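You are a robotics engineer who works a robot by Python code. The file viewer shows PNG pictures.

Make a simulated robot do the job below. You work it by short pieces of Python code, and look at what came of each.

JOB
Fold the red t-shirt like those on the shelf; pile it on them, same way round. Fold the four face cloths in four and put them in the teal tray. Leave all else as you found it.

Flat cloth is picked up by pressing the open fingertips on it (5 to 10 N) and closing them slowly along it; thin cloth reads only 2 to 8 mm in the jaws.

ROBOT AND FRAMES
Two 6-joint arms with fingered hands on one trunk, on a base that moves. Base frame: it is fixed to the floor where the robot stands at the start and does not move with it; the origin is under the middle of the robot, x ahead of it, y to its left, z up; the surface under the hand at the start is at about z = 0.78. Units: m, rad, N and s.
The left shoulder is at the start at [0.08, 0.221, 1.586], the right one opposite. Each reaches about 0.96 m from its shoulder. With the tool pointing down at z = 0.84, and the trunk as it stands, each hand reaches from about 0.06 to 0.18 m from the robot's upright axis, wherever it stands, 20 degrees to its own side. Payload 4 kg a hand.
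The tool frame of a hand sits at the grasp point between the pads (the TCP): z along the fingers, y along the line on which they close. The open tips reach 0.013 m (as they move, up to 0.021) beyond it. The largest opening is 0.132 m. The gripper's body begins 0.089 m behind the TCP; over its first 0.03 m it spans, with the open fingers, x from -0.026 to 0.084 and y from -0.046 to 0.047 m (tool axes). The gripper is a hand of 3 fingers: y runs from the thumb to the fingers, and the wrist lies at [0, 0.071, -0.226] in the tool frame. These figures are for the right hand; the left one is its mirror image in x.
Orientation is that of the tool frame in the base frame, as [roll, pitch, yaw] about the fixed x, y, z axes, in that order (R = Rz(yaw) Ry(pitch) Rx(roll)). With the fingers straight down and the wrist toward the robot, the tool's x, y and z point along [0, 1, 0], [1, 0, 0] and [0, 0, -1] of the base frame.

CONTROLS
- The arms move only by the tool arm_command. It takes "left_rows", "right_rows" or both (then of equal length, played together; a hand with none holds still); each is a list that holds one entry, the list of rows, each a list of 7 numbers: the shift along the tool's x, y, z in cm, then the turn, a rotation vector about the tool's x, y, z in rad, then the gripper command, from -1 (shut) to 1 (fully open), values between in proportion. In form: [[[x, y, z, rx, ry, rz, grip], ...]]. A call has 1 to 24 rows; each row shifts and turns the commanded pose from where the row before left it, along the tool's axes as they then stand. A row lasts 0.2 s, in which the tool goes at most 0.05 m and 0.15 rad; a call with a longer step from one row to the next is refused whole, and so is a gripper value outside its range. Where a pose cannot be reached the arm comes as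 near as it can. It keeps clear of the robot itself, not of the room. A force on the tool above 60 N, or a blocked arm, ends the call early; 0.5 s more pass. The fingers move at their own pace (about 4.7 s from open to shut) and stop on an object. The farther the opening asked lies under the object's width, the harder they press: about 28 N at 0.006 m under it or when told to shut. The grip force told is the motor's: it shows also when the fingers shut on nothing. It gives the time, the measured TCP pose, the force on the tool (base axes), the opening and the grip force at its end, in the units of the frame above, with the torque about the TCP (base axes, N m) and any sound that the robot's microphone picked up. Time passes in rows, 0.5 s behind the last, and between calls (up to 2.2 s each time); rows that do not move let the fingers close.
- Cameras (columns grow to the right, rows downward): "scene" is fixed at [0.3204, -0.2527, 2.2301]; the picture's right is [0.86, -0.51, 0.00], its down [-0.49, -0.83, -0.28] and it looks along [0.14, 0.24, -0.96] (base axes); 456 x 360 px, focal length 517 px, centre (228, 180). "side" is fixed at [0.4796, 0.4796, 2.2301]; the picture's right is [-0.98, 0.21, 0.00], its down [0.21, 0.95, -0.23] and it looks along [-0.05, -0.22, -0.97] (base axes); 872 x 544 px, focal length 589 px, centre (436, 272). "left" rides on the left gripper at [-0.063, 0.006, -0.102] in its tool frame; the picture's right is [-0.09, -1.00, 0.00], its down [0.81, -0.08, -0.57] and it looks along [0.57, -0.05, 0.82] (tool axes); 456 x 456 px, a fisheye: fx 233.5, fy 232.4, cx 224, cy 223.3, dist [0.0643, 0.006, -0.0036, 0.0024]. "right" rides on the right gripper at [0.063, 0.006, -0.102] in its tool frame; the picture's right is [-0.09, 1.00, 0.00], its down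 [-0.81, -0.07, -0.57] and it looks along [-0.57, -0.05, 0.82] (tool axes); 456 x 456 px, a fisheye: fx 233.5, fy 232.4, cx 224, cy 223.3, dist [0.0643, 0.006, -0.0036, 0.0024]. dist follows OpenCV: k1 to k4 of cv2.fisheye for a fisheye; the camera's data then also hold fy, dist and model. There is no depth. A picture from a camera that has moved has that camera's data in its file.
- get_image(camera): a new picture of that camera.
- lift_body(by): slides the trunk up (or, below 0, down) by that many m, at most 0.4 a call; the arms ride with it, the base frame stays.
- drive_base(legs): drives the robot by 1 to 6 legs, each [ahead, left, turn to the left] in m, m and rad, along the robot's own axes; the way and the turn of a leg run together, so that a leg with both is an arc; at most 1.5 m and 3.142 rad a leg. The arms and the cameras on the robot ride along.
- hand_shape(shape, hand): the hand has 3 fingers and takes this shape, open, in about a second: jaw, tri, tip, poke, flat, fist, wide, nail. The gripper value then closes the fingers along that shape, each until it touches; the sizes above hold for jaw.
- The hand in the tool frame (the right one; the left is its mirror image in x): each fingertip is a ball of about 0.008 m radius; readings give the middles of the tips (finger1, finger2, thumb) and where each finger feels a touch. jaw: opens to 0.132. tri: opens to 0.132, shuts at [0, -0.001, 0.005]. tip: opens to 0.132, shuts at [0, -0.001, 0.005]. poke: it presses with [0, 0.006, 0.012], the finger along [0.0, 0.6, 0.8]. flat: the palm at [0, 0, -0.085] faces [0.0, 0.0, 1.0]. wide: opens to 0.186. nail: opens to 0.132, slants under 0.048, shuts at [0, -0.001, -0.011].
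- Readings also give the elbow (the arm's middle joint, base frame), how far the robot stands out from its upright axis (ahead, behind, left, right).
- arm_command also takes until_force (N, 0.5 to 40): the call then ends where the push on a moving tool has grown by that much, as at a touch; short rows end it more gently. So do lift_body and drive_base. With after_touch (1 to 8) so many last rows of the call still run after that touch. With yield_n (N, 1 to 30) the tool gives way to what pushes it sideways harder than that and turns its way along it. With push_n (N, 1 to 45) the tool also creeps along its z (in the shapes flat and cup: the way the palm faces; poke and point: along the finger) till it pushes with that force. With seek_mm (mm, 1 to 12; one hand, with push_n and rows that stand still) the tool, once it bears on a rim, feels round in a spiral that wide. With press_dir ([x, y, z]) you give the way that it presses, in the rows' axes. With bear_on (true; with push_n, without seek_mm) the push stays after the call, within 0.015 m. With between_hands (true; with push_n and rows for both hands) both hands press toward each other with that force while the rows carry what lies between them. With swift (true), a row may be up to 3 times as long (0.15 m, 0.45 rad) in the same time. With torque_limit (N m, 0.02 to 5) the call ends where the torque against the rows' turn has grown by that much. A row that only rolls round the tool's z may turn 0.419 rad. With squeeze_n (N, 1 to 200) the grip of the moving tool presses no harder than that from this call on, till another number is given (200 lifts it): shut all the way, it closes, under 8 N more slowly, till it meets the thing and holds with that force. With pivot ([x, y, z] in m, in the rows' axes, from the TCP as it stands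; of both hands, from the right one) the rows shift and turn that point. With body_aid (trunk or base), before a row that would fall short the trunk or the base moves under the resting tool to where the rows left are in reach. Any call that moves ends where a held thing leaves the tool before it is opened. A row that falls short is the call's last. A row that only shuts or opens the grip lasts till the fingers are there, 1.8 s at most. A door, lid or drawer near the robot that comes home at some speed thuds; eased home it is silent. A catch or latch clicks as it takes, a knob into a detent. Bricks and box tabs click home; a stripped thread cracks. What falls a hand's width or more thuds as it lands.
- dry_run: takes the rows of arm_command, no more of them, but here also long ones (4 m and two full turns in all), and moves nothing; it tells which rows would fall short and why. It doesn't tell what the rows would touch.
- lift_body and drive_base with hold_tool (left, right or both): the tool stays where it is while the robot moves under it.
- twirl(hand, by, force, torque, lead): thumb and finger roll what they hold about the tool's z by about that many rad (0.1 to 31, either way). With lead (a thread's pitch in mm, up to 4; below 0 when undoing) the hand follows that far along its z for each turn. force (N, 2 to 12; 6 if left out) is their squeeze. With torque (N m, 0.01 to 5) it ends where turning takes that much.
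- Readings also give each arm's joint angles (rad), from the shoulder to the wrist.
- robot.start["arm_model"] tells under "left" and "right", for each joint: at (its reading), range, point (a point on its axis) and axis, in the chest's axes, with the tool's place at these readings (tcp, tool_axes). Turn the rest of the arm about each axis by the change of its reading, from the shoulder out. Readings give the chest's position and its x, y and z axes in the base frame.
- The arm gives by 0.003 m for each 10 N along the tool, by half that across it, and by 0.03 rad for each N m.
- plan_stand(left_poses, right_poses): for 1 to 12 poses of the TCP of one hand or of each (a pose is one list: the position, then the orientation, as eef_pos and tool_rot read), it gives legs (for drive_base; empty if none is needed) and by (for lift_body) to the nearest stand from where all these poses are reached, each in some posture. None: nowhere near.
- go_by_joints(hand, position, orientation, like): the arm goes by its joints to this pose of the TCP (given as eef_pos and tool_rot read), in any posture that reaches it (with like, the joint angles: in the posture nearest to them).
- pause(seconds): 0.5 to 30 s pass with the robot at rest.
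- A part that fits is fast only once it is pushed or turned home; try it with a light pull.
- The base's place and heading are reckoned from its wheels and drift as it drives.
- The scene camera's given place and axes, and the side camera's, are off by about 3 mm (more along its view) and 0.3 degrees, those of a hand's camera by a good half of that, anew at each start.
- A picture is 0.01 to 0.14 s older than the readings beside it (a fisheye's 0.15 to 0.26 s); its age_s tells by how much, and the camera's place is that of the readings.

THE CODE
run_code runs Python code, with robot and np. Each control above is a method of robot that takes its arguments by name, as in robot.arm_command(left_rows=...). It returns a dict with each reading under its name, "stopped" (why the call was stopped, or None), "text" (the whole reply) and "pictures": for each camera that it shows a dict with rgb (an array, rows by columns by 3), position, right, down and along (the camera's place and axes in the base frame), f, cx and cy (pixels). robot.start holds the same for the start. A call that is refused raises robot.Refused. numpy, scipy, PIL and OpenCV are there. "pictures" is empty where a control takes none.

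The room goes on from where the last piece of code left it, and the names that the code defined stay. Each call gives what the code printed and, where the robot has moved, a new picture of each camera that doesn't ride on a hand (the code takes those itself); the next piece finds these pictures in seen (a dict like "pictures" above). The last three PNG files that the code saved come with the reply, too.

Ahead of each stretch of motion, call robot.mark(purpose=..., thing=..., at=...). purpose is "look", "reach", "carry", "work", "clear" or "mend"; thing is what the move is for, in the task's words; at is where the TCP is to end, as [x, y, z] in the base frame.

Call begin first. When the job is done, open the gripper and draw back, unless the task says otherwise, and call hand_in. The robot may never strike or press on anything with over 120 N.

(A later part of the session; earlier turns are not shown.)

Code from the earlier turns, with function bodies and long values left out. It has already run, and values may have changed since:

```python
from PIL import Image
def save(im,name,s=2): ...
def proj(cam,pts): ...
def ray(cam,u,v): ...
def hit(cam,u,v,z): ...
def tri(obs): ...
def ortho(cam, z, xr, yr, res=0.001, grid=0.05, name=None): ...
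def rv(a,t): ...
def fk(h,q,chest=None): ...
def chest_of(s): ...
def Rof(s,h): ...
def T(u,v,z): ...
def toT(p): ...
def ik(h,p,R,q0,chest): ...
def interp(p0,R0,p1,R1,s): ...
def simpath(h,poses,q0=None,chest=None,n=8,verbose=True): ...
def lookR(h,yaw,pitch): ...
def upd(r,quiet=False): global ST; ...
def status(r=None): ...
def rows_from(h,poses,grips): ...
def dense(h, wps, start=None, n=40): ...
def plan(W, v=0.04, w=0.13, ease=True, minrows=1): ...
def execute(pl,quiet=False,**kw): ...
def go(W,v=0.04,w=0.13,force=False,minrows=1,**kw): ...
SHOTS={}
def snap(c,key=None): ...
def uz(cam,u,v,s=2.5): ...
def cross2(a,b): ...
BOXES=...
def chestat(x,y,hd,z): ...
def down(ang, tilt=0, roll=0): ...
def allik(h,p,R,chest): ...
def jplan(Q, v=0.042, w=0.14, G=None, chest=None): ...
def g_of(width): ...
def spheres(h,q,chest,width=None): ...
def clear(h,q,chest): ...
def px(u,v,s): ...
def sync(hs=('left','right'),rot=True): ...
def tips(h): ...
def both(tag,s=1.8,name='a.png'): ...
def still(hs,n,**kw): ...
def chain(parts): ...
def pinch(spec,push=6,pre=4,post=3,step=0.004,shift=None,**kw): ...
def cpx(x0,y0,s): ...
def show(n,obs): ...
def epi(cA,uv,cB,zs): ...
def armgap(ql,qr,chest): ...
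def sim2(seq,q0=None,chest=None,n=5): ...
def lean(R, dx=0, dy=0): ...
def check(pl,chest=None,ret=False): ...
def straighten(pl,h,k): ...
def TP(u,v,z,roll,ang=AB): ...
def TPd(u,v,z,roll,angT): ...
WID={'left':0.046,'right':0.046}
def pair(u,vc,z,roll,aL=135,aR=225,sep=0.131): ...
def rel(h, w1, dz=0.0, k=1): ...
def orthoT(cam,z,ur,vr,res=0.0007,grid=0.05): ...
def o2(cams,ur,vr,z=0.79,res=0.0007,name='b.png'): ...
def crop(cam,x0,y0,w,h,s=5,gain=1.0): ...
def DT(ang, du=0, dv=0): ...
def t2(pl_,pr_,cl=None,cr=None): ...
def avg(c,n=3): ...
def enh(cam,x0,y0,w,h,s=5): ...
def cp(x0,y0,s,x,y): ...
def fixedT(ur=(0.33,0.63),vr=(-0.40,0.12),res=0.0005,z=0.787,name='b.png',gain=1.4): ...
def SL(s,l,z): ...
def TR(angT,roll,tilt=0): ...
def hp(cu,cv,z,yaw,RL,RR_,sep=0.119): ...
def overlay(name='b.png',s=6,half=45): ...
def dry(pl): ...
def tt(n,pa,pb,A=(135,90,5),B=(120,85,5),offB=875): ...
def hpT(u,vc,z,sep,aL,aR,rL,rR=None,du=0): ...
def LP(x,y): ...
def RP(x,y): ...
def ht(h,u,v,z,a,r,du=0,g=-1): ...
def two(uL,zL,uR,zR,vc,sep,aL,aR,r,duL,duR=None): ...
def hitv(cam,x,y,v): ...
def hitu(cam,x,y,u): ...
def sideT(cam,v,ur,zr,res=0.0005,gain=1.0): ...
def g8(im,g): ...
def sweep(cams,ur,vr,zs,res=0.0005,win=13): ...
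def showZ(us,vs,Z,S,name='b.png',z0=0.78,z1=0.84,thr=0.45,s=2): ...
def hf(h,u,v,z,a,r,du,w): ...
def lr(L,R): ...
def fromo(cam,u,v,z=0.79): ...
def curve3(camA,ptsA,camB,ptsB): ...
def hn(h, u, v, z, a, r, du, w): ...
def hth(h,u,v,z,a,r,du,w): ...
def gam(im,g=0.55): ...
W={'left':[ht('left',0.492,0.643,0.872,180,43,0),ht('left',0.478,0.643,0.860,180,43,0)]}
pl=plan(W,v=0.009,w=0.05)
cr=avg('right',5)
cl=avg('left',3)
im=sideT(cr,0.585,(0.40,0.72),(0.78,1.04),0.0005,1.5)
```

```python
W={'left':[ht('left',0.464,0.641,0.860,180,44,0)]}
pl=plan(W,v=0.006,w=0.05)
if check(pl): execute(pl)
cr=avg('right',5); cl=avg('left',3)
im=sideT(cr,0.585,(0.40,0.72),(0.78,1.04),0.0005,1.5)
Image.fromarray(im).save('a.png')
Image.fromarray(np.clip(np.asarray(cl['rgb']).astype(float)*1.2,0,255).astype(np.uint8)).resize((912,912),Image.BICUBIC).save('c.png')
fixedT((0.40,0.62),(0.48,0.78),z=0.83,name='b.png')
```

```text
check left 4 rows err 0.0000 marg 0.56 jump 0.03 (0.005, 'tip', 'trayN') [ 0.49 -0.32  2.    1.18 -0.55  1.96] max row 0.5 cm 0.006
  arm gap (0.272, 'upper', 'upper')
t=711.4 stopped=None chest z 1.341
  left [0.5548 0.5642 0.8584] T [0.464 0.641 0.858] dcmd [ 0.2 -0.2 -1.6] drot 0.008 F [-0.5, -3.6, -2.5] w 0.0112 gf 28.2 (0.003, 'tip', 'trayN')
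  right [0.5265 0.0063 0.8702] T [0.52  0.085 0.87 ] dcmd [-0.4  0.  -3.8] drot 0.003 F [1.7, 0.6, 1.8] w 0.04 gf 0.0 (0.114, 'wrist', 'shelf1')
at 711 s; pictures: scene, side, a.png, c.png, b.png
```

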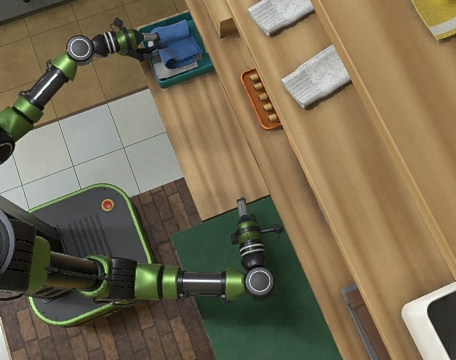

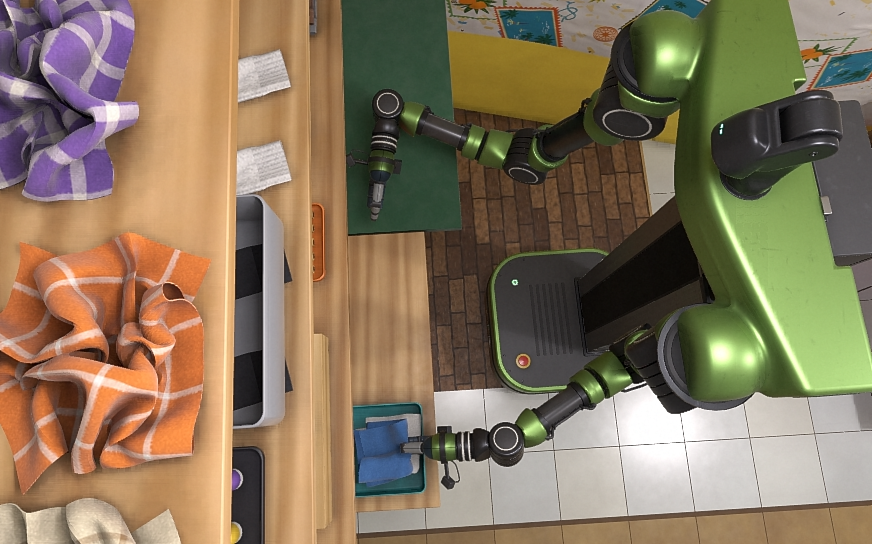

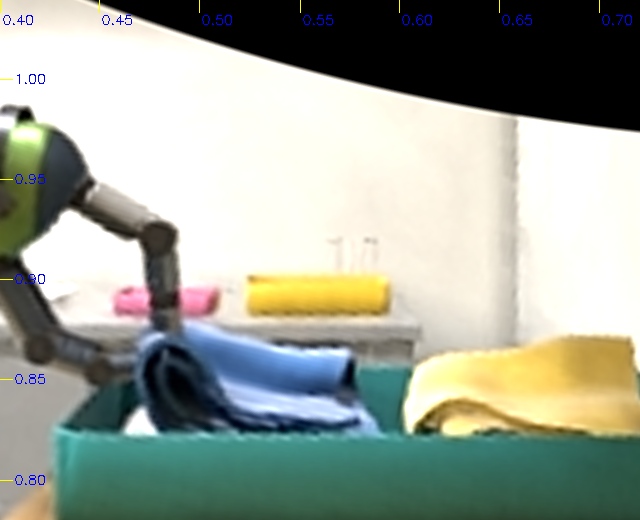

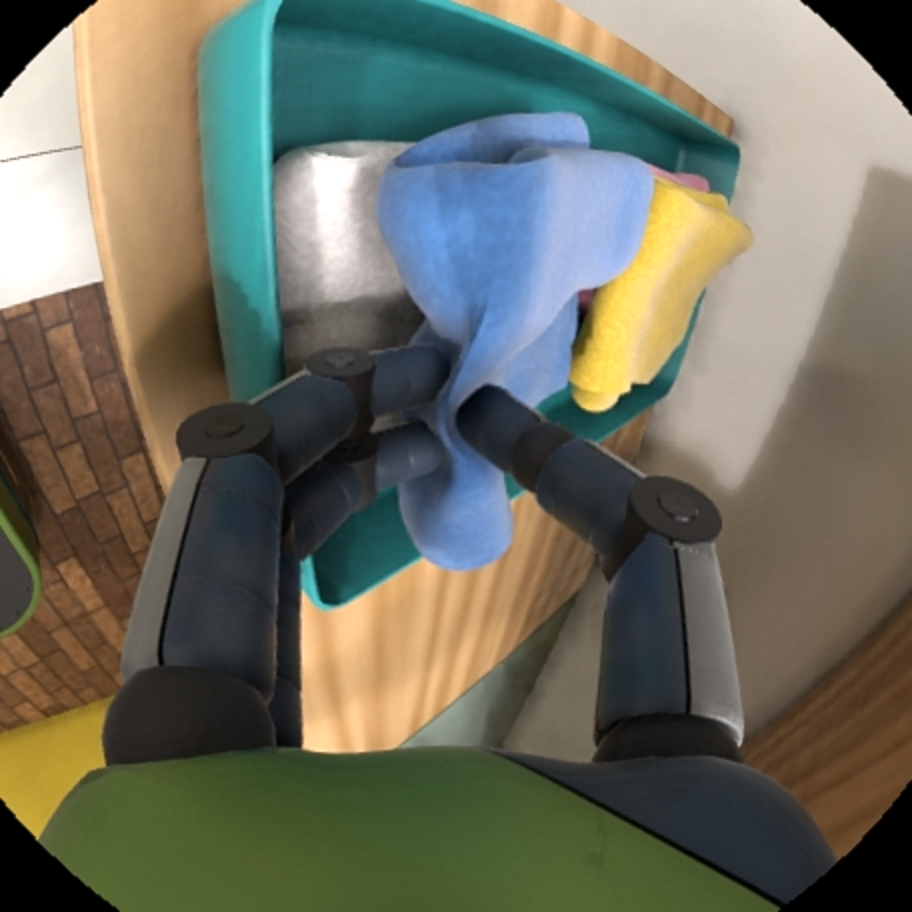

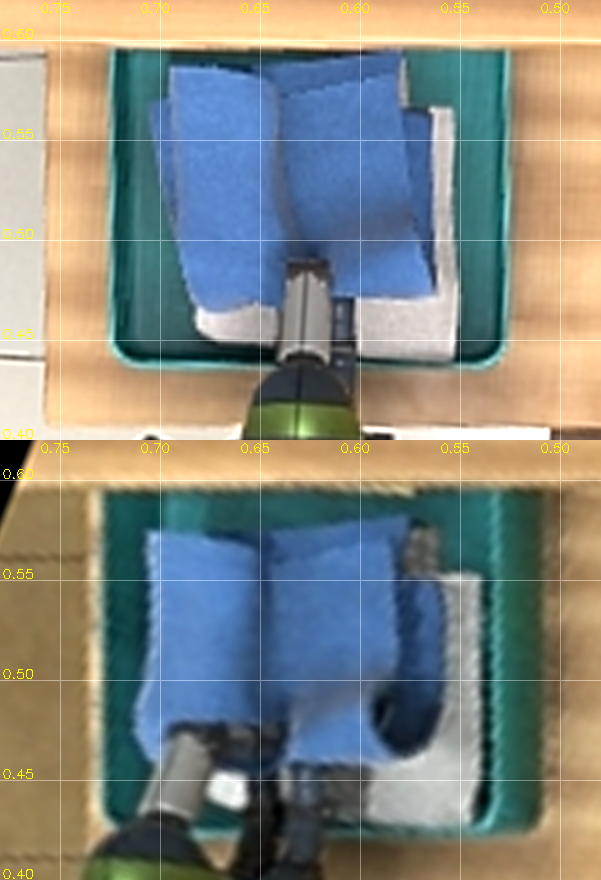

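```python
print(BOXES.get('trayN') if isinstance(BOXES,dict) else [b for b in BOXES if 'tray' in str(b)])
print(tips('left'))
WID['left']=0.013
W={'left':[ht('left',0.455,0.638,0.860,179,41,0)]}
pl=plan(W,v=0.005,w=0.03)
check(pl)
```

```text
([0.43, 0.542, 0], [0.44, 0.746, 0.832])
[[0.55281334 0.57601532 0.85087262]
 [0.5493041  0.55247631 0.85124736]
 [0.56382247 0.56292169 0.86406223]]
check left 3 rows err 0.0000 marg 0.53 jump 0.05 (-0.0, 'tip', 'trayN') [ 0.5  -0.33  2.04  1.07 -0.61  2.07] max row 0.5 cm 0.028
  arm gap (0.272, 'upper', 'upper')
at 711 s; pictures: none, as the robot has not moved
```

```python
execute(pl)
print([np.round(toT(t),4) for t in tips('left')])
cr=avg('right',5); cl=avg('left',3)
im=sideT(cr,0.585,(0.40,0.72),(0.78,1.04),0.0005,1.5)
Image.fromarray(im).save('a.png')
Image.fromarray(np.clip(np.asarray(cl['rgb']).astype(float)*1.2,0,255).astype(np.uint8)).resize((912,912),Image.BICUBIC).save('c.png')
fixedT((0.40,0.62),(0.48,0.78),z=0.83,name='b.png')
```

```text
t=712.3 stopped=None chest z 1.341
  left [0.5453 0.5626 0.8581] T [0.455 0.638 0.858] dcmd [ 0.  -0.2 -1.9] drot 0.006 F [-0.8, -3.5, -2.2] w 0.0112 gf 27.5 (-0.002, 'tip', 'trayN')
  right [0.5266 0.0063 0.8702] T [0.52  0.085 0.87 ] dcmd [-0.3  0.  -3.8] drot 0.003 F [1.7, 0.4, 2.1] w 0.04 gf 0.1 (0.114, 'wrist', 'shelf1')
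[array([0.4511, 0.6493, 0.8508]), array([0.4508, 0.6255, 0.8511]), array([0.4644, 0.6377, 0.8633])]
at 712 s; pictures: scene, side, a.png, c.png, b.png
```

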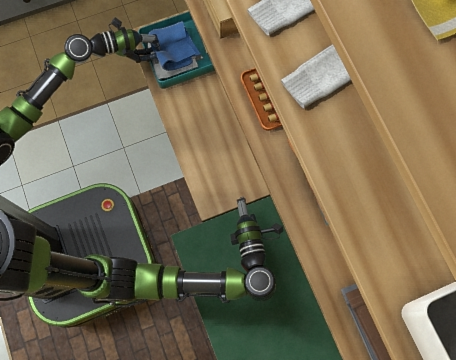

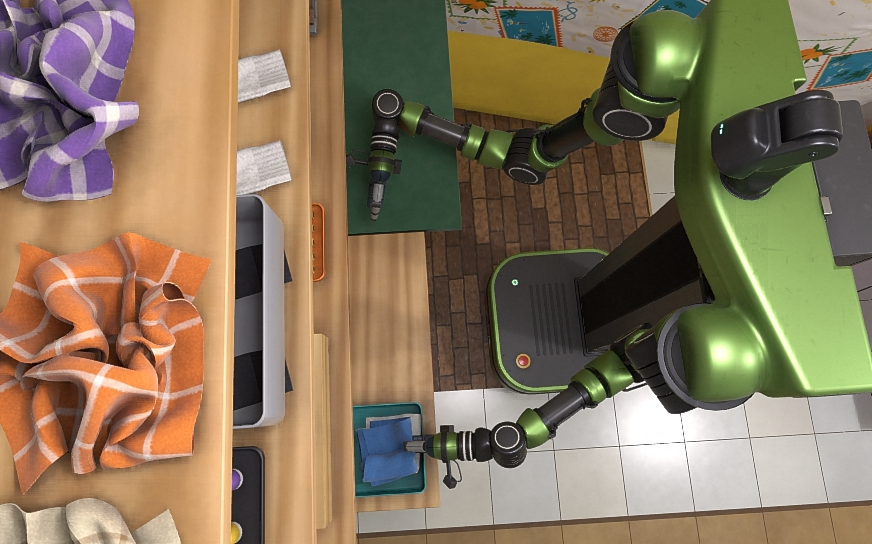

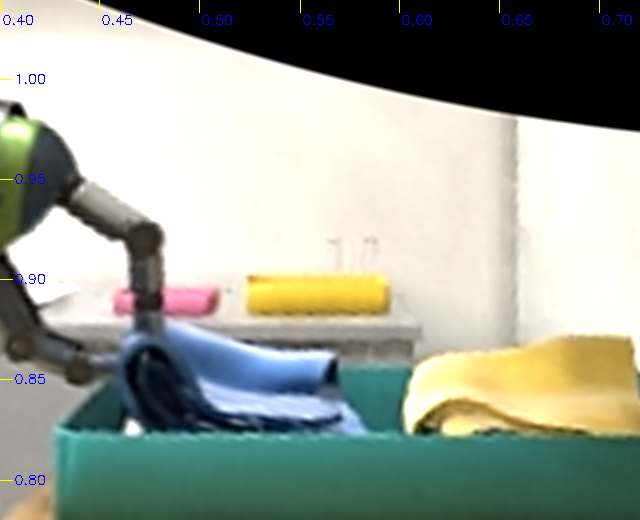

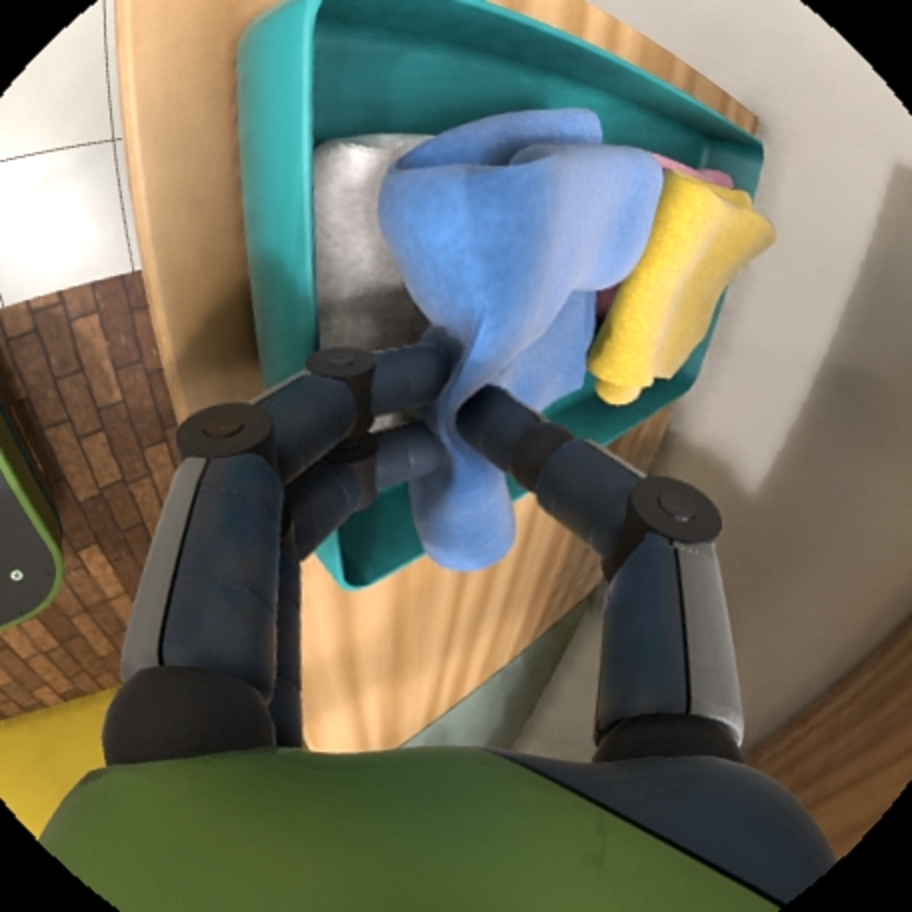

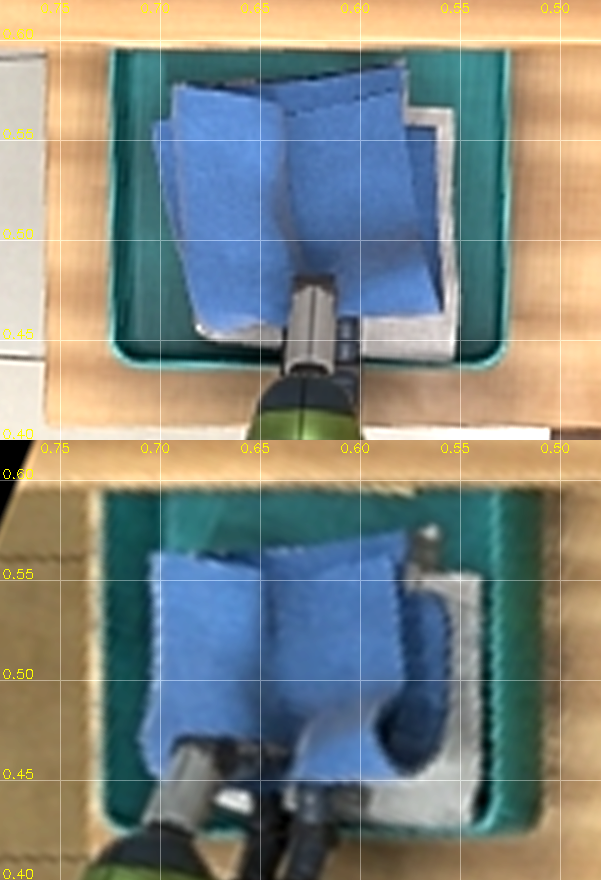

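```python
robot.mark(purpose='clear',thing='blue face cloth',at=list(map(float,T(0.43,0.62,0.94))))
WID['left']=0.025
p1,R1,g1=rel('left',0.046,dz=0.002,k=-0.9)
pl=chain([({'left':[(p1,R1,g1)]},dict(minrows=7)),
          ({'left':[(p1+T(-0.018,0,0.008)-T(0,0,0),R1,g1),(p1+T(-0.036,0,0.022)-T(0,0,0),R1,g1),ht('left',0.43,0.62,0.94,172,34,0,g1)]},dict(v=0.012,w=0.06))])
check(pl)
for p,R in pl['left'][0]: print(np.round(toT(p),3))
```

```text
check left 16 rows err 0.0000 marg 0.26 jump 0.07 (-0.003, 'tip', 'trayN') [ 0.52 -0.28  2.31  0.81 -0.99  2.4 ] max row 1.1 cm 0.040
  arm gap (0.272, 'upper', 'upper')
[0.457 0.638 0.862]
[0.458 0.638 0.864]
[0.46  0.638 0.865]
[0.462 0.638 0.867]
[0.463 0.638 0.869]
[0.465 0.638 0.871]
[0.467 0.638 0.872]
[0.462 0.638 0.875]
[0.451 0.638 0.879]
[0.442 0.638 0.886]
[0.433 0.638 0.893]
[0.431 0.635 0.903]
[0.43  0.63  0.913]
[0.43  0.626 0.924]
[0.43  0.622 0.935]
[0.43 0.62 0.94]
at 712 s; pictures: none, as the robot has not moved
```

```python
execute(pl)
cr=avg('right',5); cl=avg('left',3)
im=sideT(cr,0.585,(0.40,0.78),(0.78,1.0),0.0005,1.5)
Image.fromarray(im).save('a.png')
Image.fromarray(np.clip(np.asarray(cl['rgb']).astype(float)*1.2,0,255).astype(np.uint8)).resize((912,912),Image.BICUBIC).save('c.png')
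fixedT((0.40,0.62),(0.48,0.78),z=0.83,name='b.png')
```

```text
t=716.0 stopped=None chest z 1.341
  left [0.5182 0.5486 0.9378] T [0.43  0.62  0.938] dcmd [ 0.3 -0.1 -2.2] drot 0.006 F [-1.3, -2.9, -2.5] w 0.0454 gf 0.1 (0.077, 'tip', 'trayN')
  right [0.5266 0.0064 0.8703] T [0.52  0.085 0.87 ] dcmd [-0.3  0.1 -3.7] drot 0.003 F [1.8, 0.8, 1.9] w 0.04 gf 0.2 (0.113, 'wrist', 'shelf1')
at 716 s; pictures: scene, side, a.png, c.png, b.png
```

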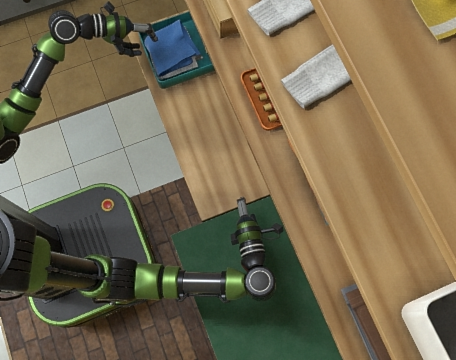

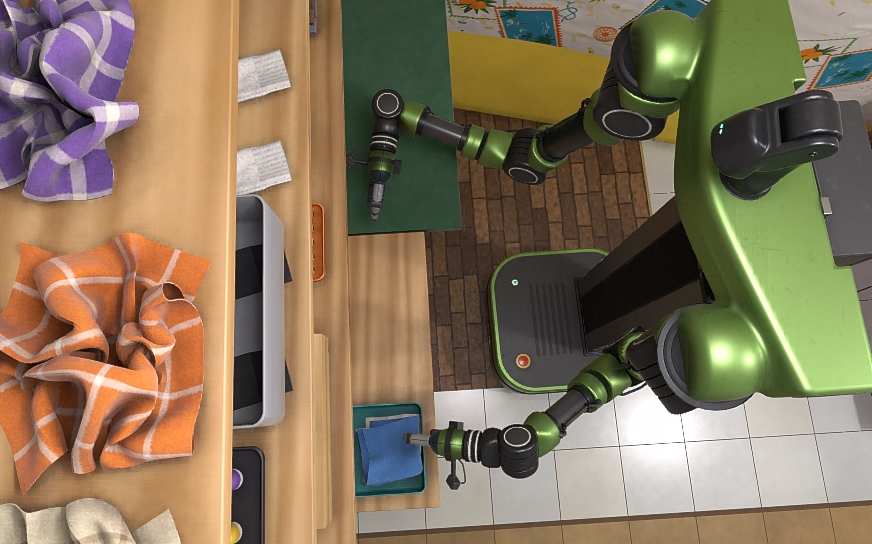

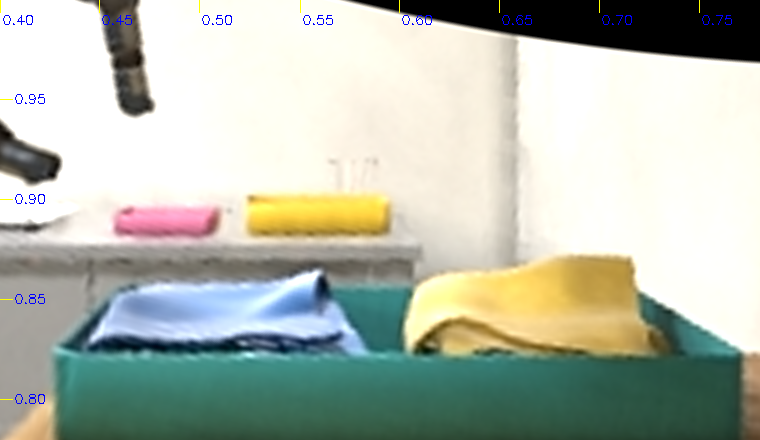

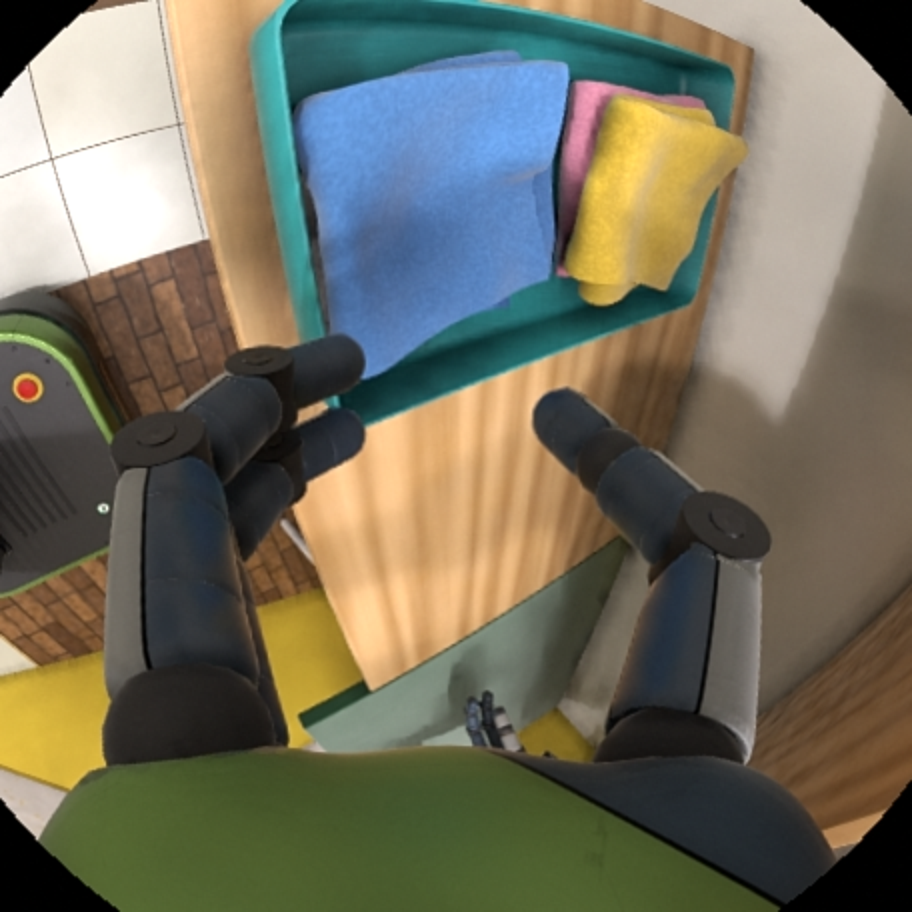

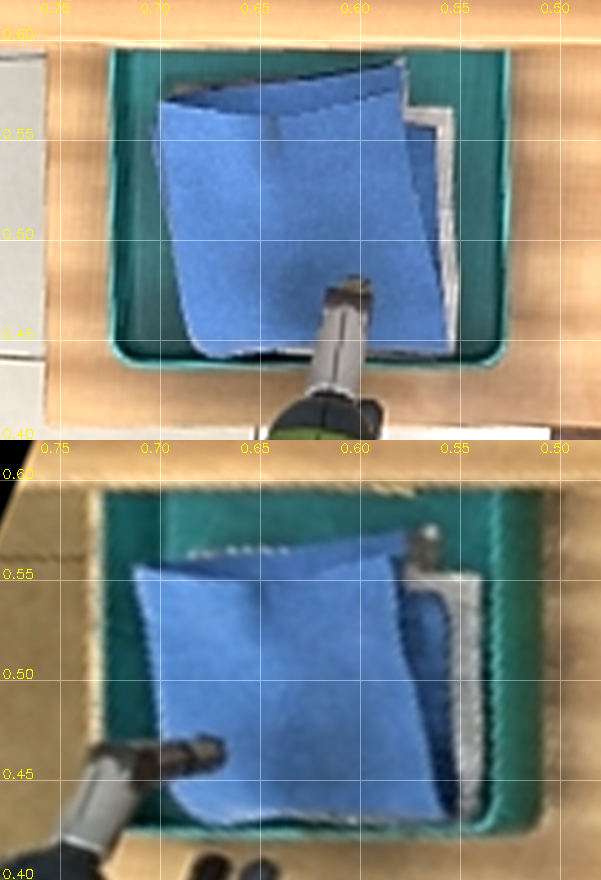

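```python
print(BOXES)
print(list(SHOTS.keys()))
s=snap('side','side'); s2=snap('scene','scene')
a=np.asarray(robot.start['pictures']['side']['rgb']); b=np.asarray(s['rgb'])
Image.fromarray(np.vstack([a,b])).save('a.png')
a=np.asarray(robot.start['pictures']['scene']['rgb']); b=np.asarray(s2['rgb'])
Image.fromarray(np.hstack([a,b])).resize((1824,720),Image.BICUBIC).save('b.png')
Image.fromarray(np.clip(np.asarray(cr['rgb']).astype(float)*1.3,0,255).astype(np.uint8)).resize((912,912),Image.BICUBIC).save('c.png')
```

```text
{'shelf1': ([0.547, -2, 1.141], [1.2, 2, 1.163]), 'shelf2': ([0.547, -2, 1.478], [1.2, 2, 1.505]), 'shelf3': ([0.547, -2, 1.81], [1.2, 2, 1.85]), 'table': ([0.305, -0.66, 0.0], [1.2, 0.1, 0.78]), 'table2': ([0.4, 0.1, 0.0], [1.2, 0.77, 0.78]), 'back': ([0.885, -2, 0], [1.3, 2, 2.5]), 'pile': ([0.625, -0.09, 1.16], [0.8, 0.125, 1.17]), 'flutes': ([0.58, 0.135, 1.16], [0.87, 0.3, 1.185]), 'pants': ([0.57, -0.52, 1.16], [0.87, -0.19, 1.19]), 'box': ([0.58, 0.39, 1.16], [0.87, 0.74, 1.26]), 'trayN': ([0.43, 0.542, 0], [0.44, 0.746, 0.832]), 'trayF': ([0.757, 0.542, 0], [0.768, 0.746, 0.832]), 'trayR': ([0.43, 0.542, 0], [0.768, 0.551, 0.832]), 'trayL': ([0.43, 0.738, 0], [0.768, 0.746, 0.832])}
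['L1', 'L2', 'L3', 'side', 'scene', 'R0', 'L4', 'R4', 'L5', 'R5', 'L6', 'R6', 'L7', 'R7', 'L8', 'R8', 'L9', 'R9', 'L10', 'R10', 'L11', 'R11', 'L12', 'R12', 'L13', 'R13', 'L14', 'R14', 'L15', 'R15', 'L16', 'R16', 'L17', 'R17', 'L18', 'R18', 'L19', 'R19', 'L20', 'R20', 'L21', 'R21', 'L22', 'R22', 'L23', 'R23', 'L24', 'R24', 'L25', 'R25', 'L26', 'R26', 'L27', 'R27', 'L28', 'R28', 'L29', 'R29', 'L30', 'R30', 'L31', 'R31', 'L32', 'R32', 'L33', 'R33', 'L34', 'R34', 'L35', 'R35', 'L36', 'R36', 'L37', 'R37', 'L38', 'R38', 'L39', 'R39', 'L40', 'R40', 'L41', 'R41', 'L42', 'R42', 'L43', 'R43', 'L44', 'R44', 'Lh0', 'Rh0', 's0', 'c0', 'Lh1', 'Rh1', 'Lh2', 'Rh2', 'Lh3', 'Rh3', 's1', 'Lh4', 'Rh4', 'tmp', 'Lh5', 'Rh5', 'Lh6', 'Rh6', 'Lh7', 'Rh7', 'Lh8', 'Rh8', 'Lh9', 'Rh9', 'Lh10', 'Rh10', 'Lh11', 'Rh11', 'Lh12', 'Rh12', 'Lh13', 'Rh13', 'Lh14', 'Rh14', 's2', 'c2', 'Lh15', 'Rh15', 'Lh16', 'Rh16', 's3', 'c3', 'Lh17', 'Rh17', 'Lh18', 'Rh18', 'Lh19', 'Rh19', 'Lh20', 'Rh20', 'Lh21', 'Rh21', 'Lh22', 'Rh22', 'Lh23', 'Rh23', 'Lh24', 'Rh24', 'Lh25', 'Rh25', 'Lh26', 'Rh26', 'Lh27', 'Rh27', 'Lh28', 'Rh28', 'Lh29', 'Rh29', 'Lh30', 'Rh30', 'Lh31', 'Rh31', 'Lh32', 'Rh32', 'Lh33', 'Rh33', 'Lh34', 'Rh34', 'Lh35', 'Rh35', 'Lh36', 'Rh36', 'Lh37', 'Rh37', 'Lh38', 'Rh38', 'Lh39', 'Rh39', 'Lh41', 'Rh41', 'Lh42', 'Rh42', 'Lh43', 'Rh43', 'pileL', 'pileR', 'Lp0', 'Rp0', 'Lp1', 'Rp1', 'Lpk0', 'Rpk0', 'Lpk1', 'Rpk1', 'Lpk2', 'Rpk2', 'Lpk3', 'Rpk3', 'Lpk4', 'Rpk4', 'Lpk5', 'Rpk5', 'Lpk6', 'Rpk6', 'Lpk7', 'Rpk7', 'Lpk8', 'Rpk8', 'Lpk9', 'Rpk9', 'Lpk10', 'Rpk10', 'Lpk11', 'Rpk11', 'Lpk12', 'Rpk12', 'Lpk13', 'Rpk13', 'Lpk14', 'Rpk14', 'Lpk15', 'Rpk15', 'Lpk16', 'Rpk16', 'Lpk18', 'Rpk18', 'Lpk19', 'Rpk19', 'Lpk20', 'Rpk20', 'Lpk21', 'Rpk21', 'Lpk22', 'Rpk22', 'Lpk23', 'Rpk23', 'Ly0', 'Ry0', 'Ly1', 'Ry1', 'Ly2', 'Ry2',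 'Ly3', 'Ry3', 'Ly4', 'Ry4', 'Ly5', 'Ry5', 'Ly6', 'Ry6', 'Ly7', 'Ry7', 'Ly8', 'Ry8', 'Ly9', 'Ry9', 'Ly10', 'Ry10', 'Ly11', 'Ry11', 'Ly12', 'Ry12', 'Ly13', 'Ry13', 'Ly14', 'Ry14', 'Ly15', 'Ry15', 'Ly16', 'Ry16', 'Ly17', 'Ry17', 'Ly18', 'Ry18', 'Ly19', 'Ry19', 'Ly20', 'Ry20', 'Ly21', 'Ry21', 'Ly22', 'Ry22', 'Lb0', 'Rb0', 'Lg0', 'Rg0', 'Lg1', 'Rg1', 'Lg2', 'Rg2', 'Lg3', 'Rg3', 'Lg4', 'Rg4', 'Lg5', 'Rg5', 'Lg6', 'Rg6', 'Lg7', 'Rg7', 'Lg8', 'Rg8', 'Lg9', 'Rg9', 'Lg10', 'Rg10', 'Lg11', 'Rg11', 'Lg12', 'Rg12', 'Lg13', 'Rg13', 'Lg14', 'Rg14', 'Lg15', 'Rg15', 'Lb10', 'Rb10', 'Lb11', 'Rb11', 'Lb12', 'Rb12', 'Lb13', 'Rb13', 'Lb14', 'Rb14', 'Lb15', 'Rb15', 'Lb16', 'Rb16', 'Lb17', 'Rb17', 'Lb18', 'Rb18', 'Lb19', 'Rb19', 'Lb20', 'Rb20', 'Lb21', 'Rb21', 'Lb22', 'Rb22', 'Lb23', 'Rb23', 'Lb24', 'Rb24', 'Lb25', 'Rb25', 'Lb26', 'Rb26', 'Lb27', 'Rb27', 'Lb28', 'Rb28', 'Lb29', 'Rb29', 'Lb30', 'Rb30', 'Lb31', 'Rb31', 'Lb32', 'Rb32', 'Lb33', 'Rb33', 'Lb34', 'Rb34', 'Lb35', 'Rb35', 'Lb36', 'Rb36', 'Lb37', 'Rb37', 'Lb38', 'Rb38']
at 716 s; pictures: a.png, b.png, c.png
```

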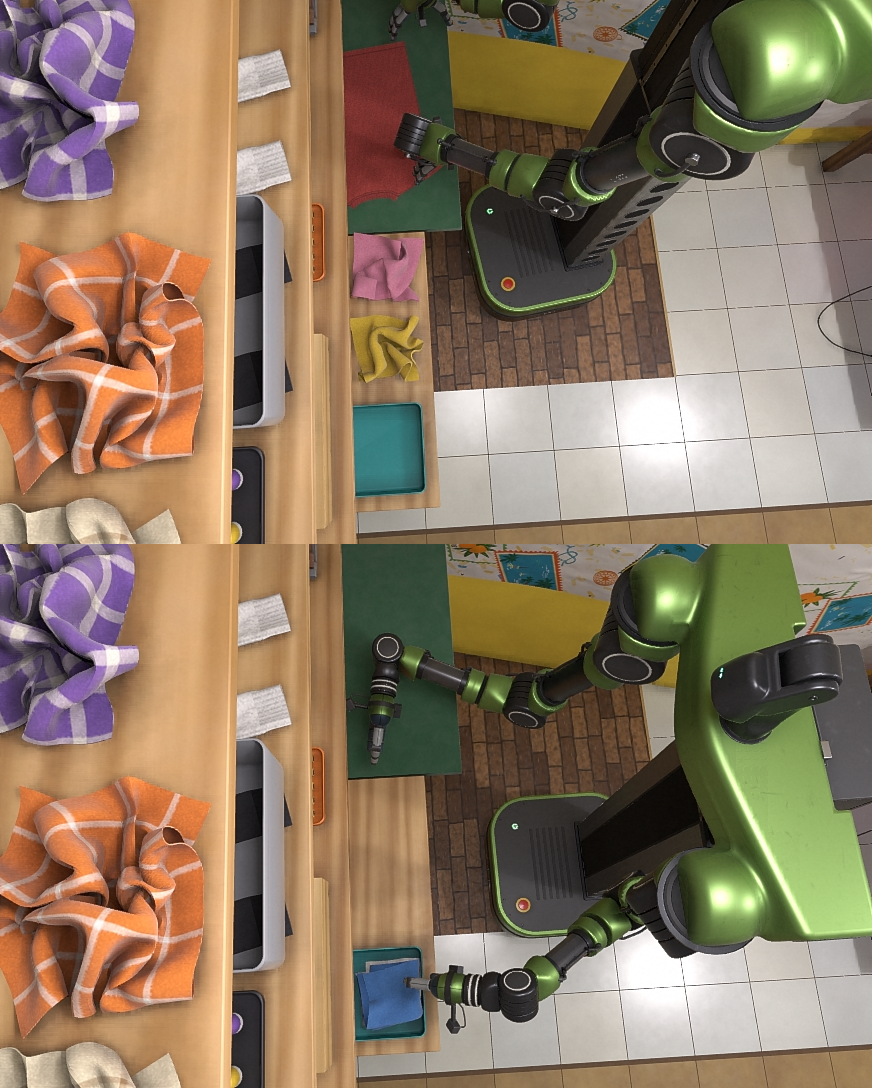

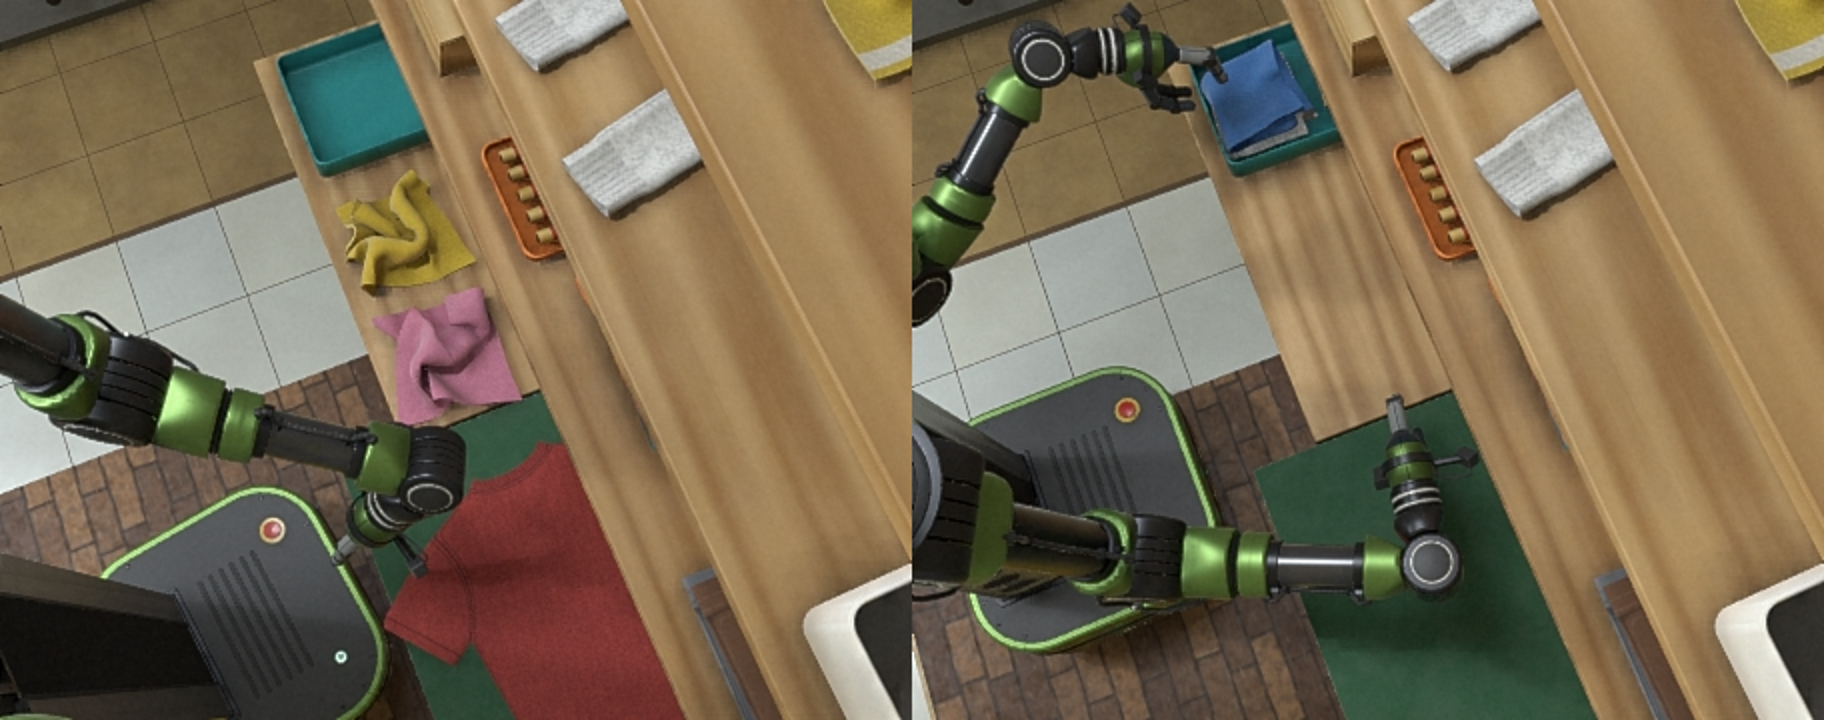

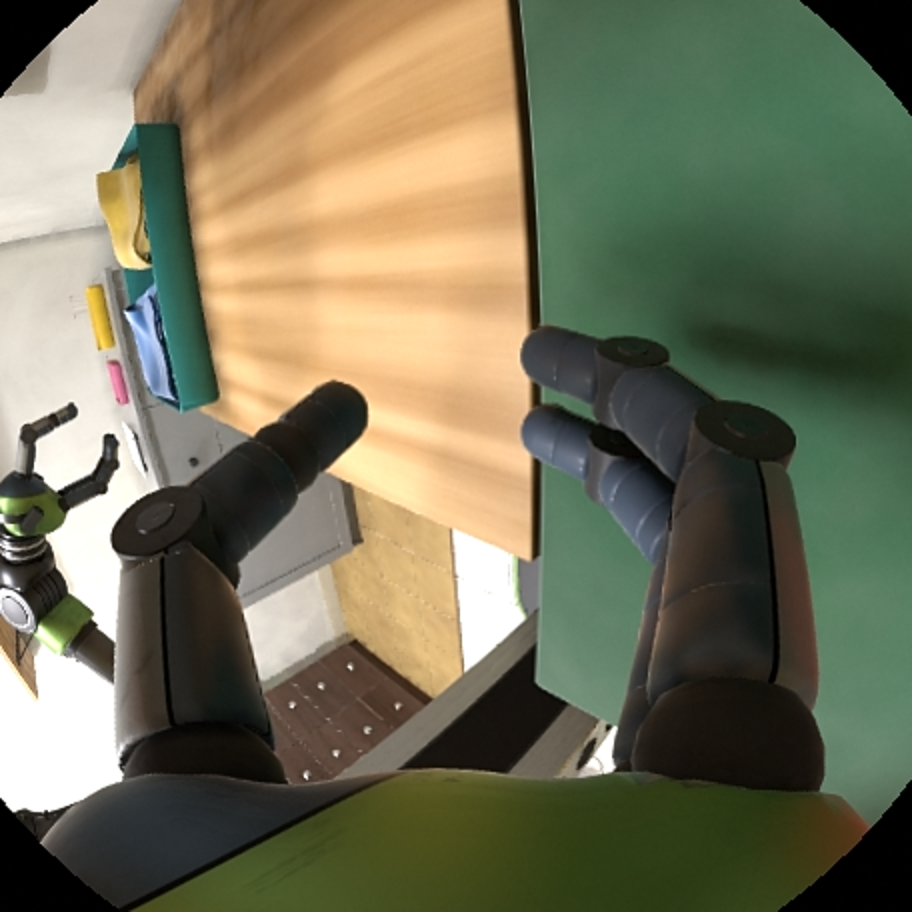

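```python
ims=[np.asarray(SHOTS[k]['rgb']) for k in ['pileL','pileR']]
Image.fromarray(np.clip(np.hstack(ims).astype(float)*1.3,0,255).astype(np.uint8)).resize((1824,912),Image.BICUBIC).save('a.png')
WID['left']=0.09; WID['right']=0.09
g=g_of(0.10)
for tr in [(0.40,0.07,0.96,245,36,-5),(0.38,0.05,0.97,235,30,0)]:
  for tl in [(0.35,0.58,1.0,165,25,0),(0.36,0.60,1.0,160,25,0)]:
    print(tr,tl)
    pl=plan({'left':[ht('left',*tl,g)],'right':[ht('right',*tr,g)]},v=0.02,w=0.08,minrows=10)
    print(check(pl))
```

```text
(0.4, 0.07, 0.96, 245, 36, -5) (0.35, 0.58, 1.0, 165, 25, 0)
check left 10 rows err 0.0165 marg 0.00 jump 0.05 (0.075, 'tip', 'trayN') [ 0.57 -0.28  2.57  0.78 -1.4   2.53] max row 1.2 cm 0.022
check right 10 rows err 0.0000 marg 0.19 jump 0.10 (0.11, 'wrist', 'shelf1') [ 0.59 -0.09  2.15  1.44 -1.77  1.96] max row 1.6 cm 0.037
  arm gap (0.272, 'upper', 'upper')
False
(0.4, 0.07, 0.96, 245, 36, -5) (0.36, 0.6, 1.0, 160, 25, 0)
check left 10 rows err 0.0000 marg 0.02 jump 0.06 (0.075, 'tip', 'trayN') [ 0.64 -0.22  2.55  0.87 -1.51  2.48] max row 1.0 cm 0.029
check right 10 rows err 0.0000 marg 0.19 jump 0.10 (0.11, 'wrist', 'shelf1') [ 0.59 -0.09  2.15  1.44 -1.77  1.96] max row 1.6 cm 0.037
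  arm gap (0.272, 'upper', 'upper')
True
(0.38, 0.05, 0.97, 235, 30, 0) (0.35, 0.58, 1.0, 165, 25, 0)
check left 10 rows err 0.0165 marg 0.00 jump 0.05 (0.075, 'tip', 'trayN') [ 0.57 -0.28  2.57  0.78 -1.4   2.53] max row 1.2 cm 0.022
check right 10 rows err 0.0000 marg 0.19 jump 0.12 (0.11, 'wrist', 'shelf1') [ 0.61 -0.12  2.3   1.27 -1.75  2.16] max row 1.9 cm 0.063
  arm gap (0.264, 'elbow', 'elbow')
False
(0.38, 0.05, 0.97, 235, 30, 0) (0.36, 0.6, 1.0, 160, 25, 0)
check left 10 rows err 0.0000 marg 0.02 jump 0.06 (0.075, 'tip', 'trayN') [ 0.64 -0.22  2.55  0.87 -1.51  2.48] max row 1.0 cm 0.029
check right 10 rows err 0.0000 marg 0.19 jump 0.12 (0.11, 'wrist', 'shelf1') [ 0.61 -0.12  2.3   1.27 -1.75  2.16] max row 1.9 cm 0.063
  arm gap (0.272, 'upper', 'upper')
True
at 716 s; pictures: a.png
```

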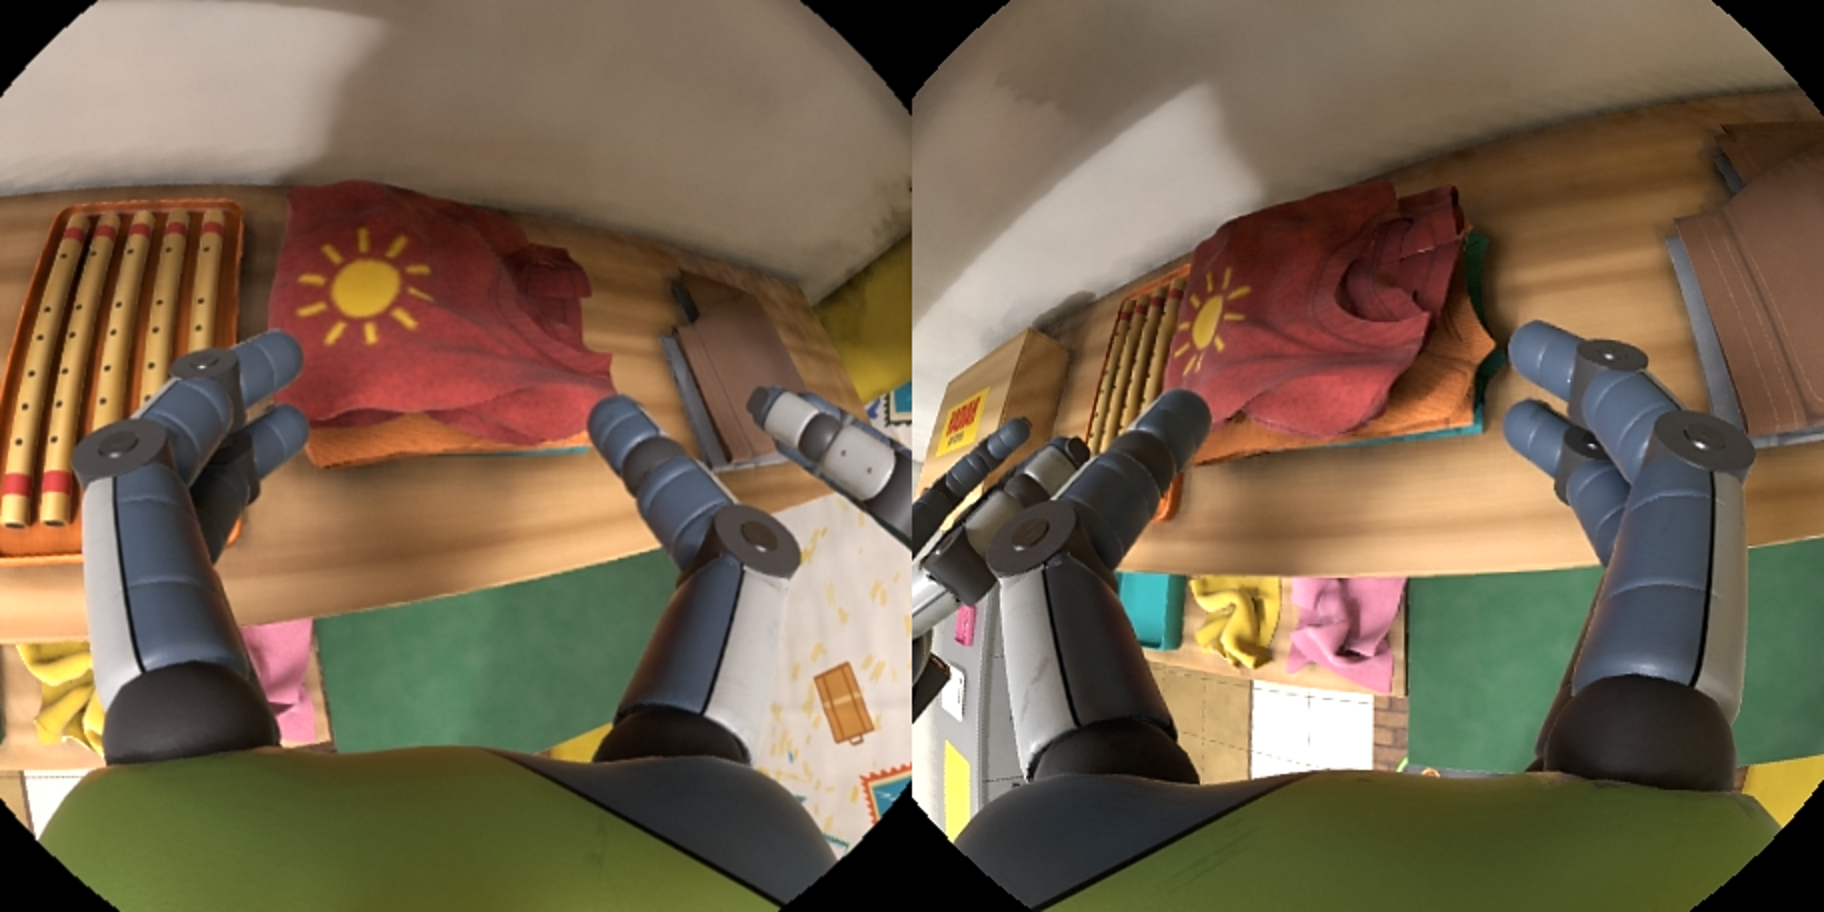

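```python
robot.mark(purpose='clear',thing='face cloths in the teal tray',at=list(map(float,T(0.37,0.63,1.0))))
pl=plan({'left':[ht('left',0.37,0.63,1.0,162,25,0,g)],'right':[ht('right',0.40,0.07,0.96,245,36,-5,g)]},v=0.02,w=0.08,minrows=11)
if check(pl): execute(pl)
cr=avg('right',4); cl=avg('left',4)
Image.fromarray(np.clip(np.hstack([np.asarray(cl['rgb']),np.asarray(cr['rgb'])]).astype(float)*1.2,0,255).astype(np.uint8)).resize((1824,912),Image.BICUBIC).save('a.png')
fixedT((0.40,0.62),(0.48,0.78),z=0.83,name='b.png')
```

```text
check left 11 rows err 0.0000 marg 0.07 jump 0.05 (0.074, 'tip', 'trayN') [ 0.7  -0.15  2.49  0.89 -1.53  2.48] max row 0.9 cm 0.023
check right 11 rows err 0.0000 marg 0.19 jump 0.09 (0.111, 'wrist', 'shelf1') [ 0.59 -0.09  2.15  1.44 -1.77  1.96] max row 1.5 cm 0.033
  arm gap (0.272, 'upper', 'upper')
t=719.0 stopped=None chest z 1.341
  left [0.4608 0.5683 0.9985] T [0.371 0.631 0.998] dcmd [ 0.8  0.7 -1.5] drot 0.004 F [-0.5, -2.4, -1.9] w 0.1012 gf 0.1 (0.146, 'fing', 'shelf1')
  right [0.4057 0.0095 0.9561] T [0.4   0.07  0.956] dcmd [-0.3  0.1 -3.9] drot 0.005 F [1.8, 1.0, 1.0] w 0.1004 gf 0.1 (0.137, 'cam', 'shelf1')
at 719 s; pictures: scene, side, a.png, b.png
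```

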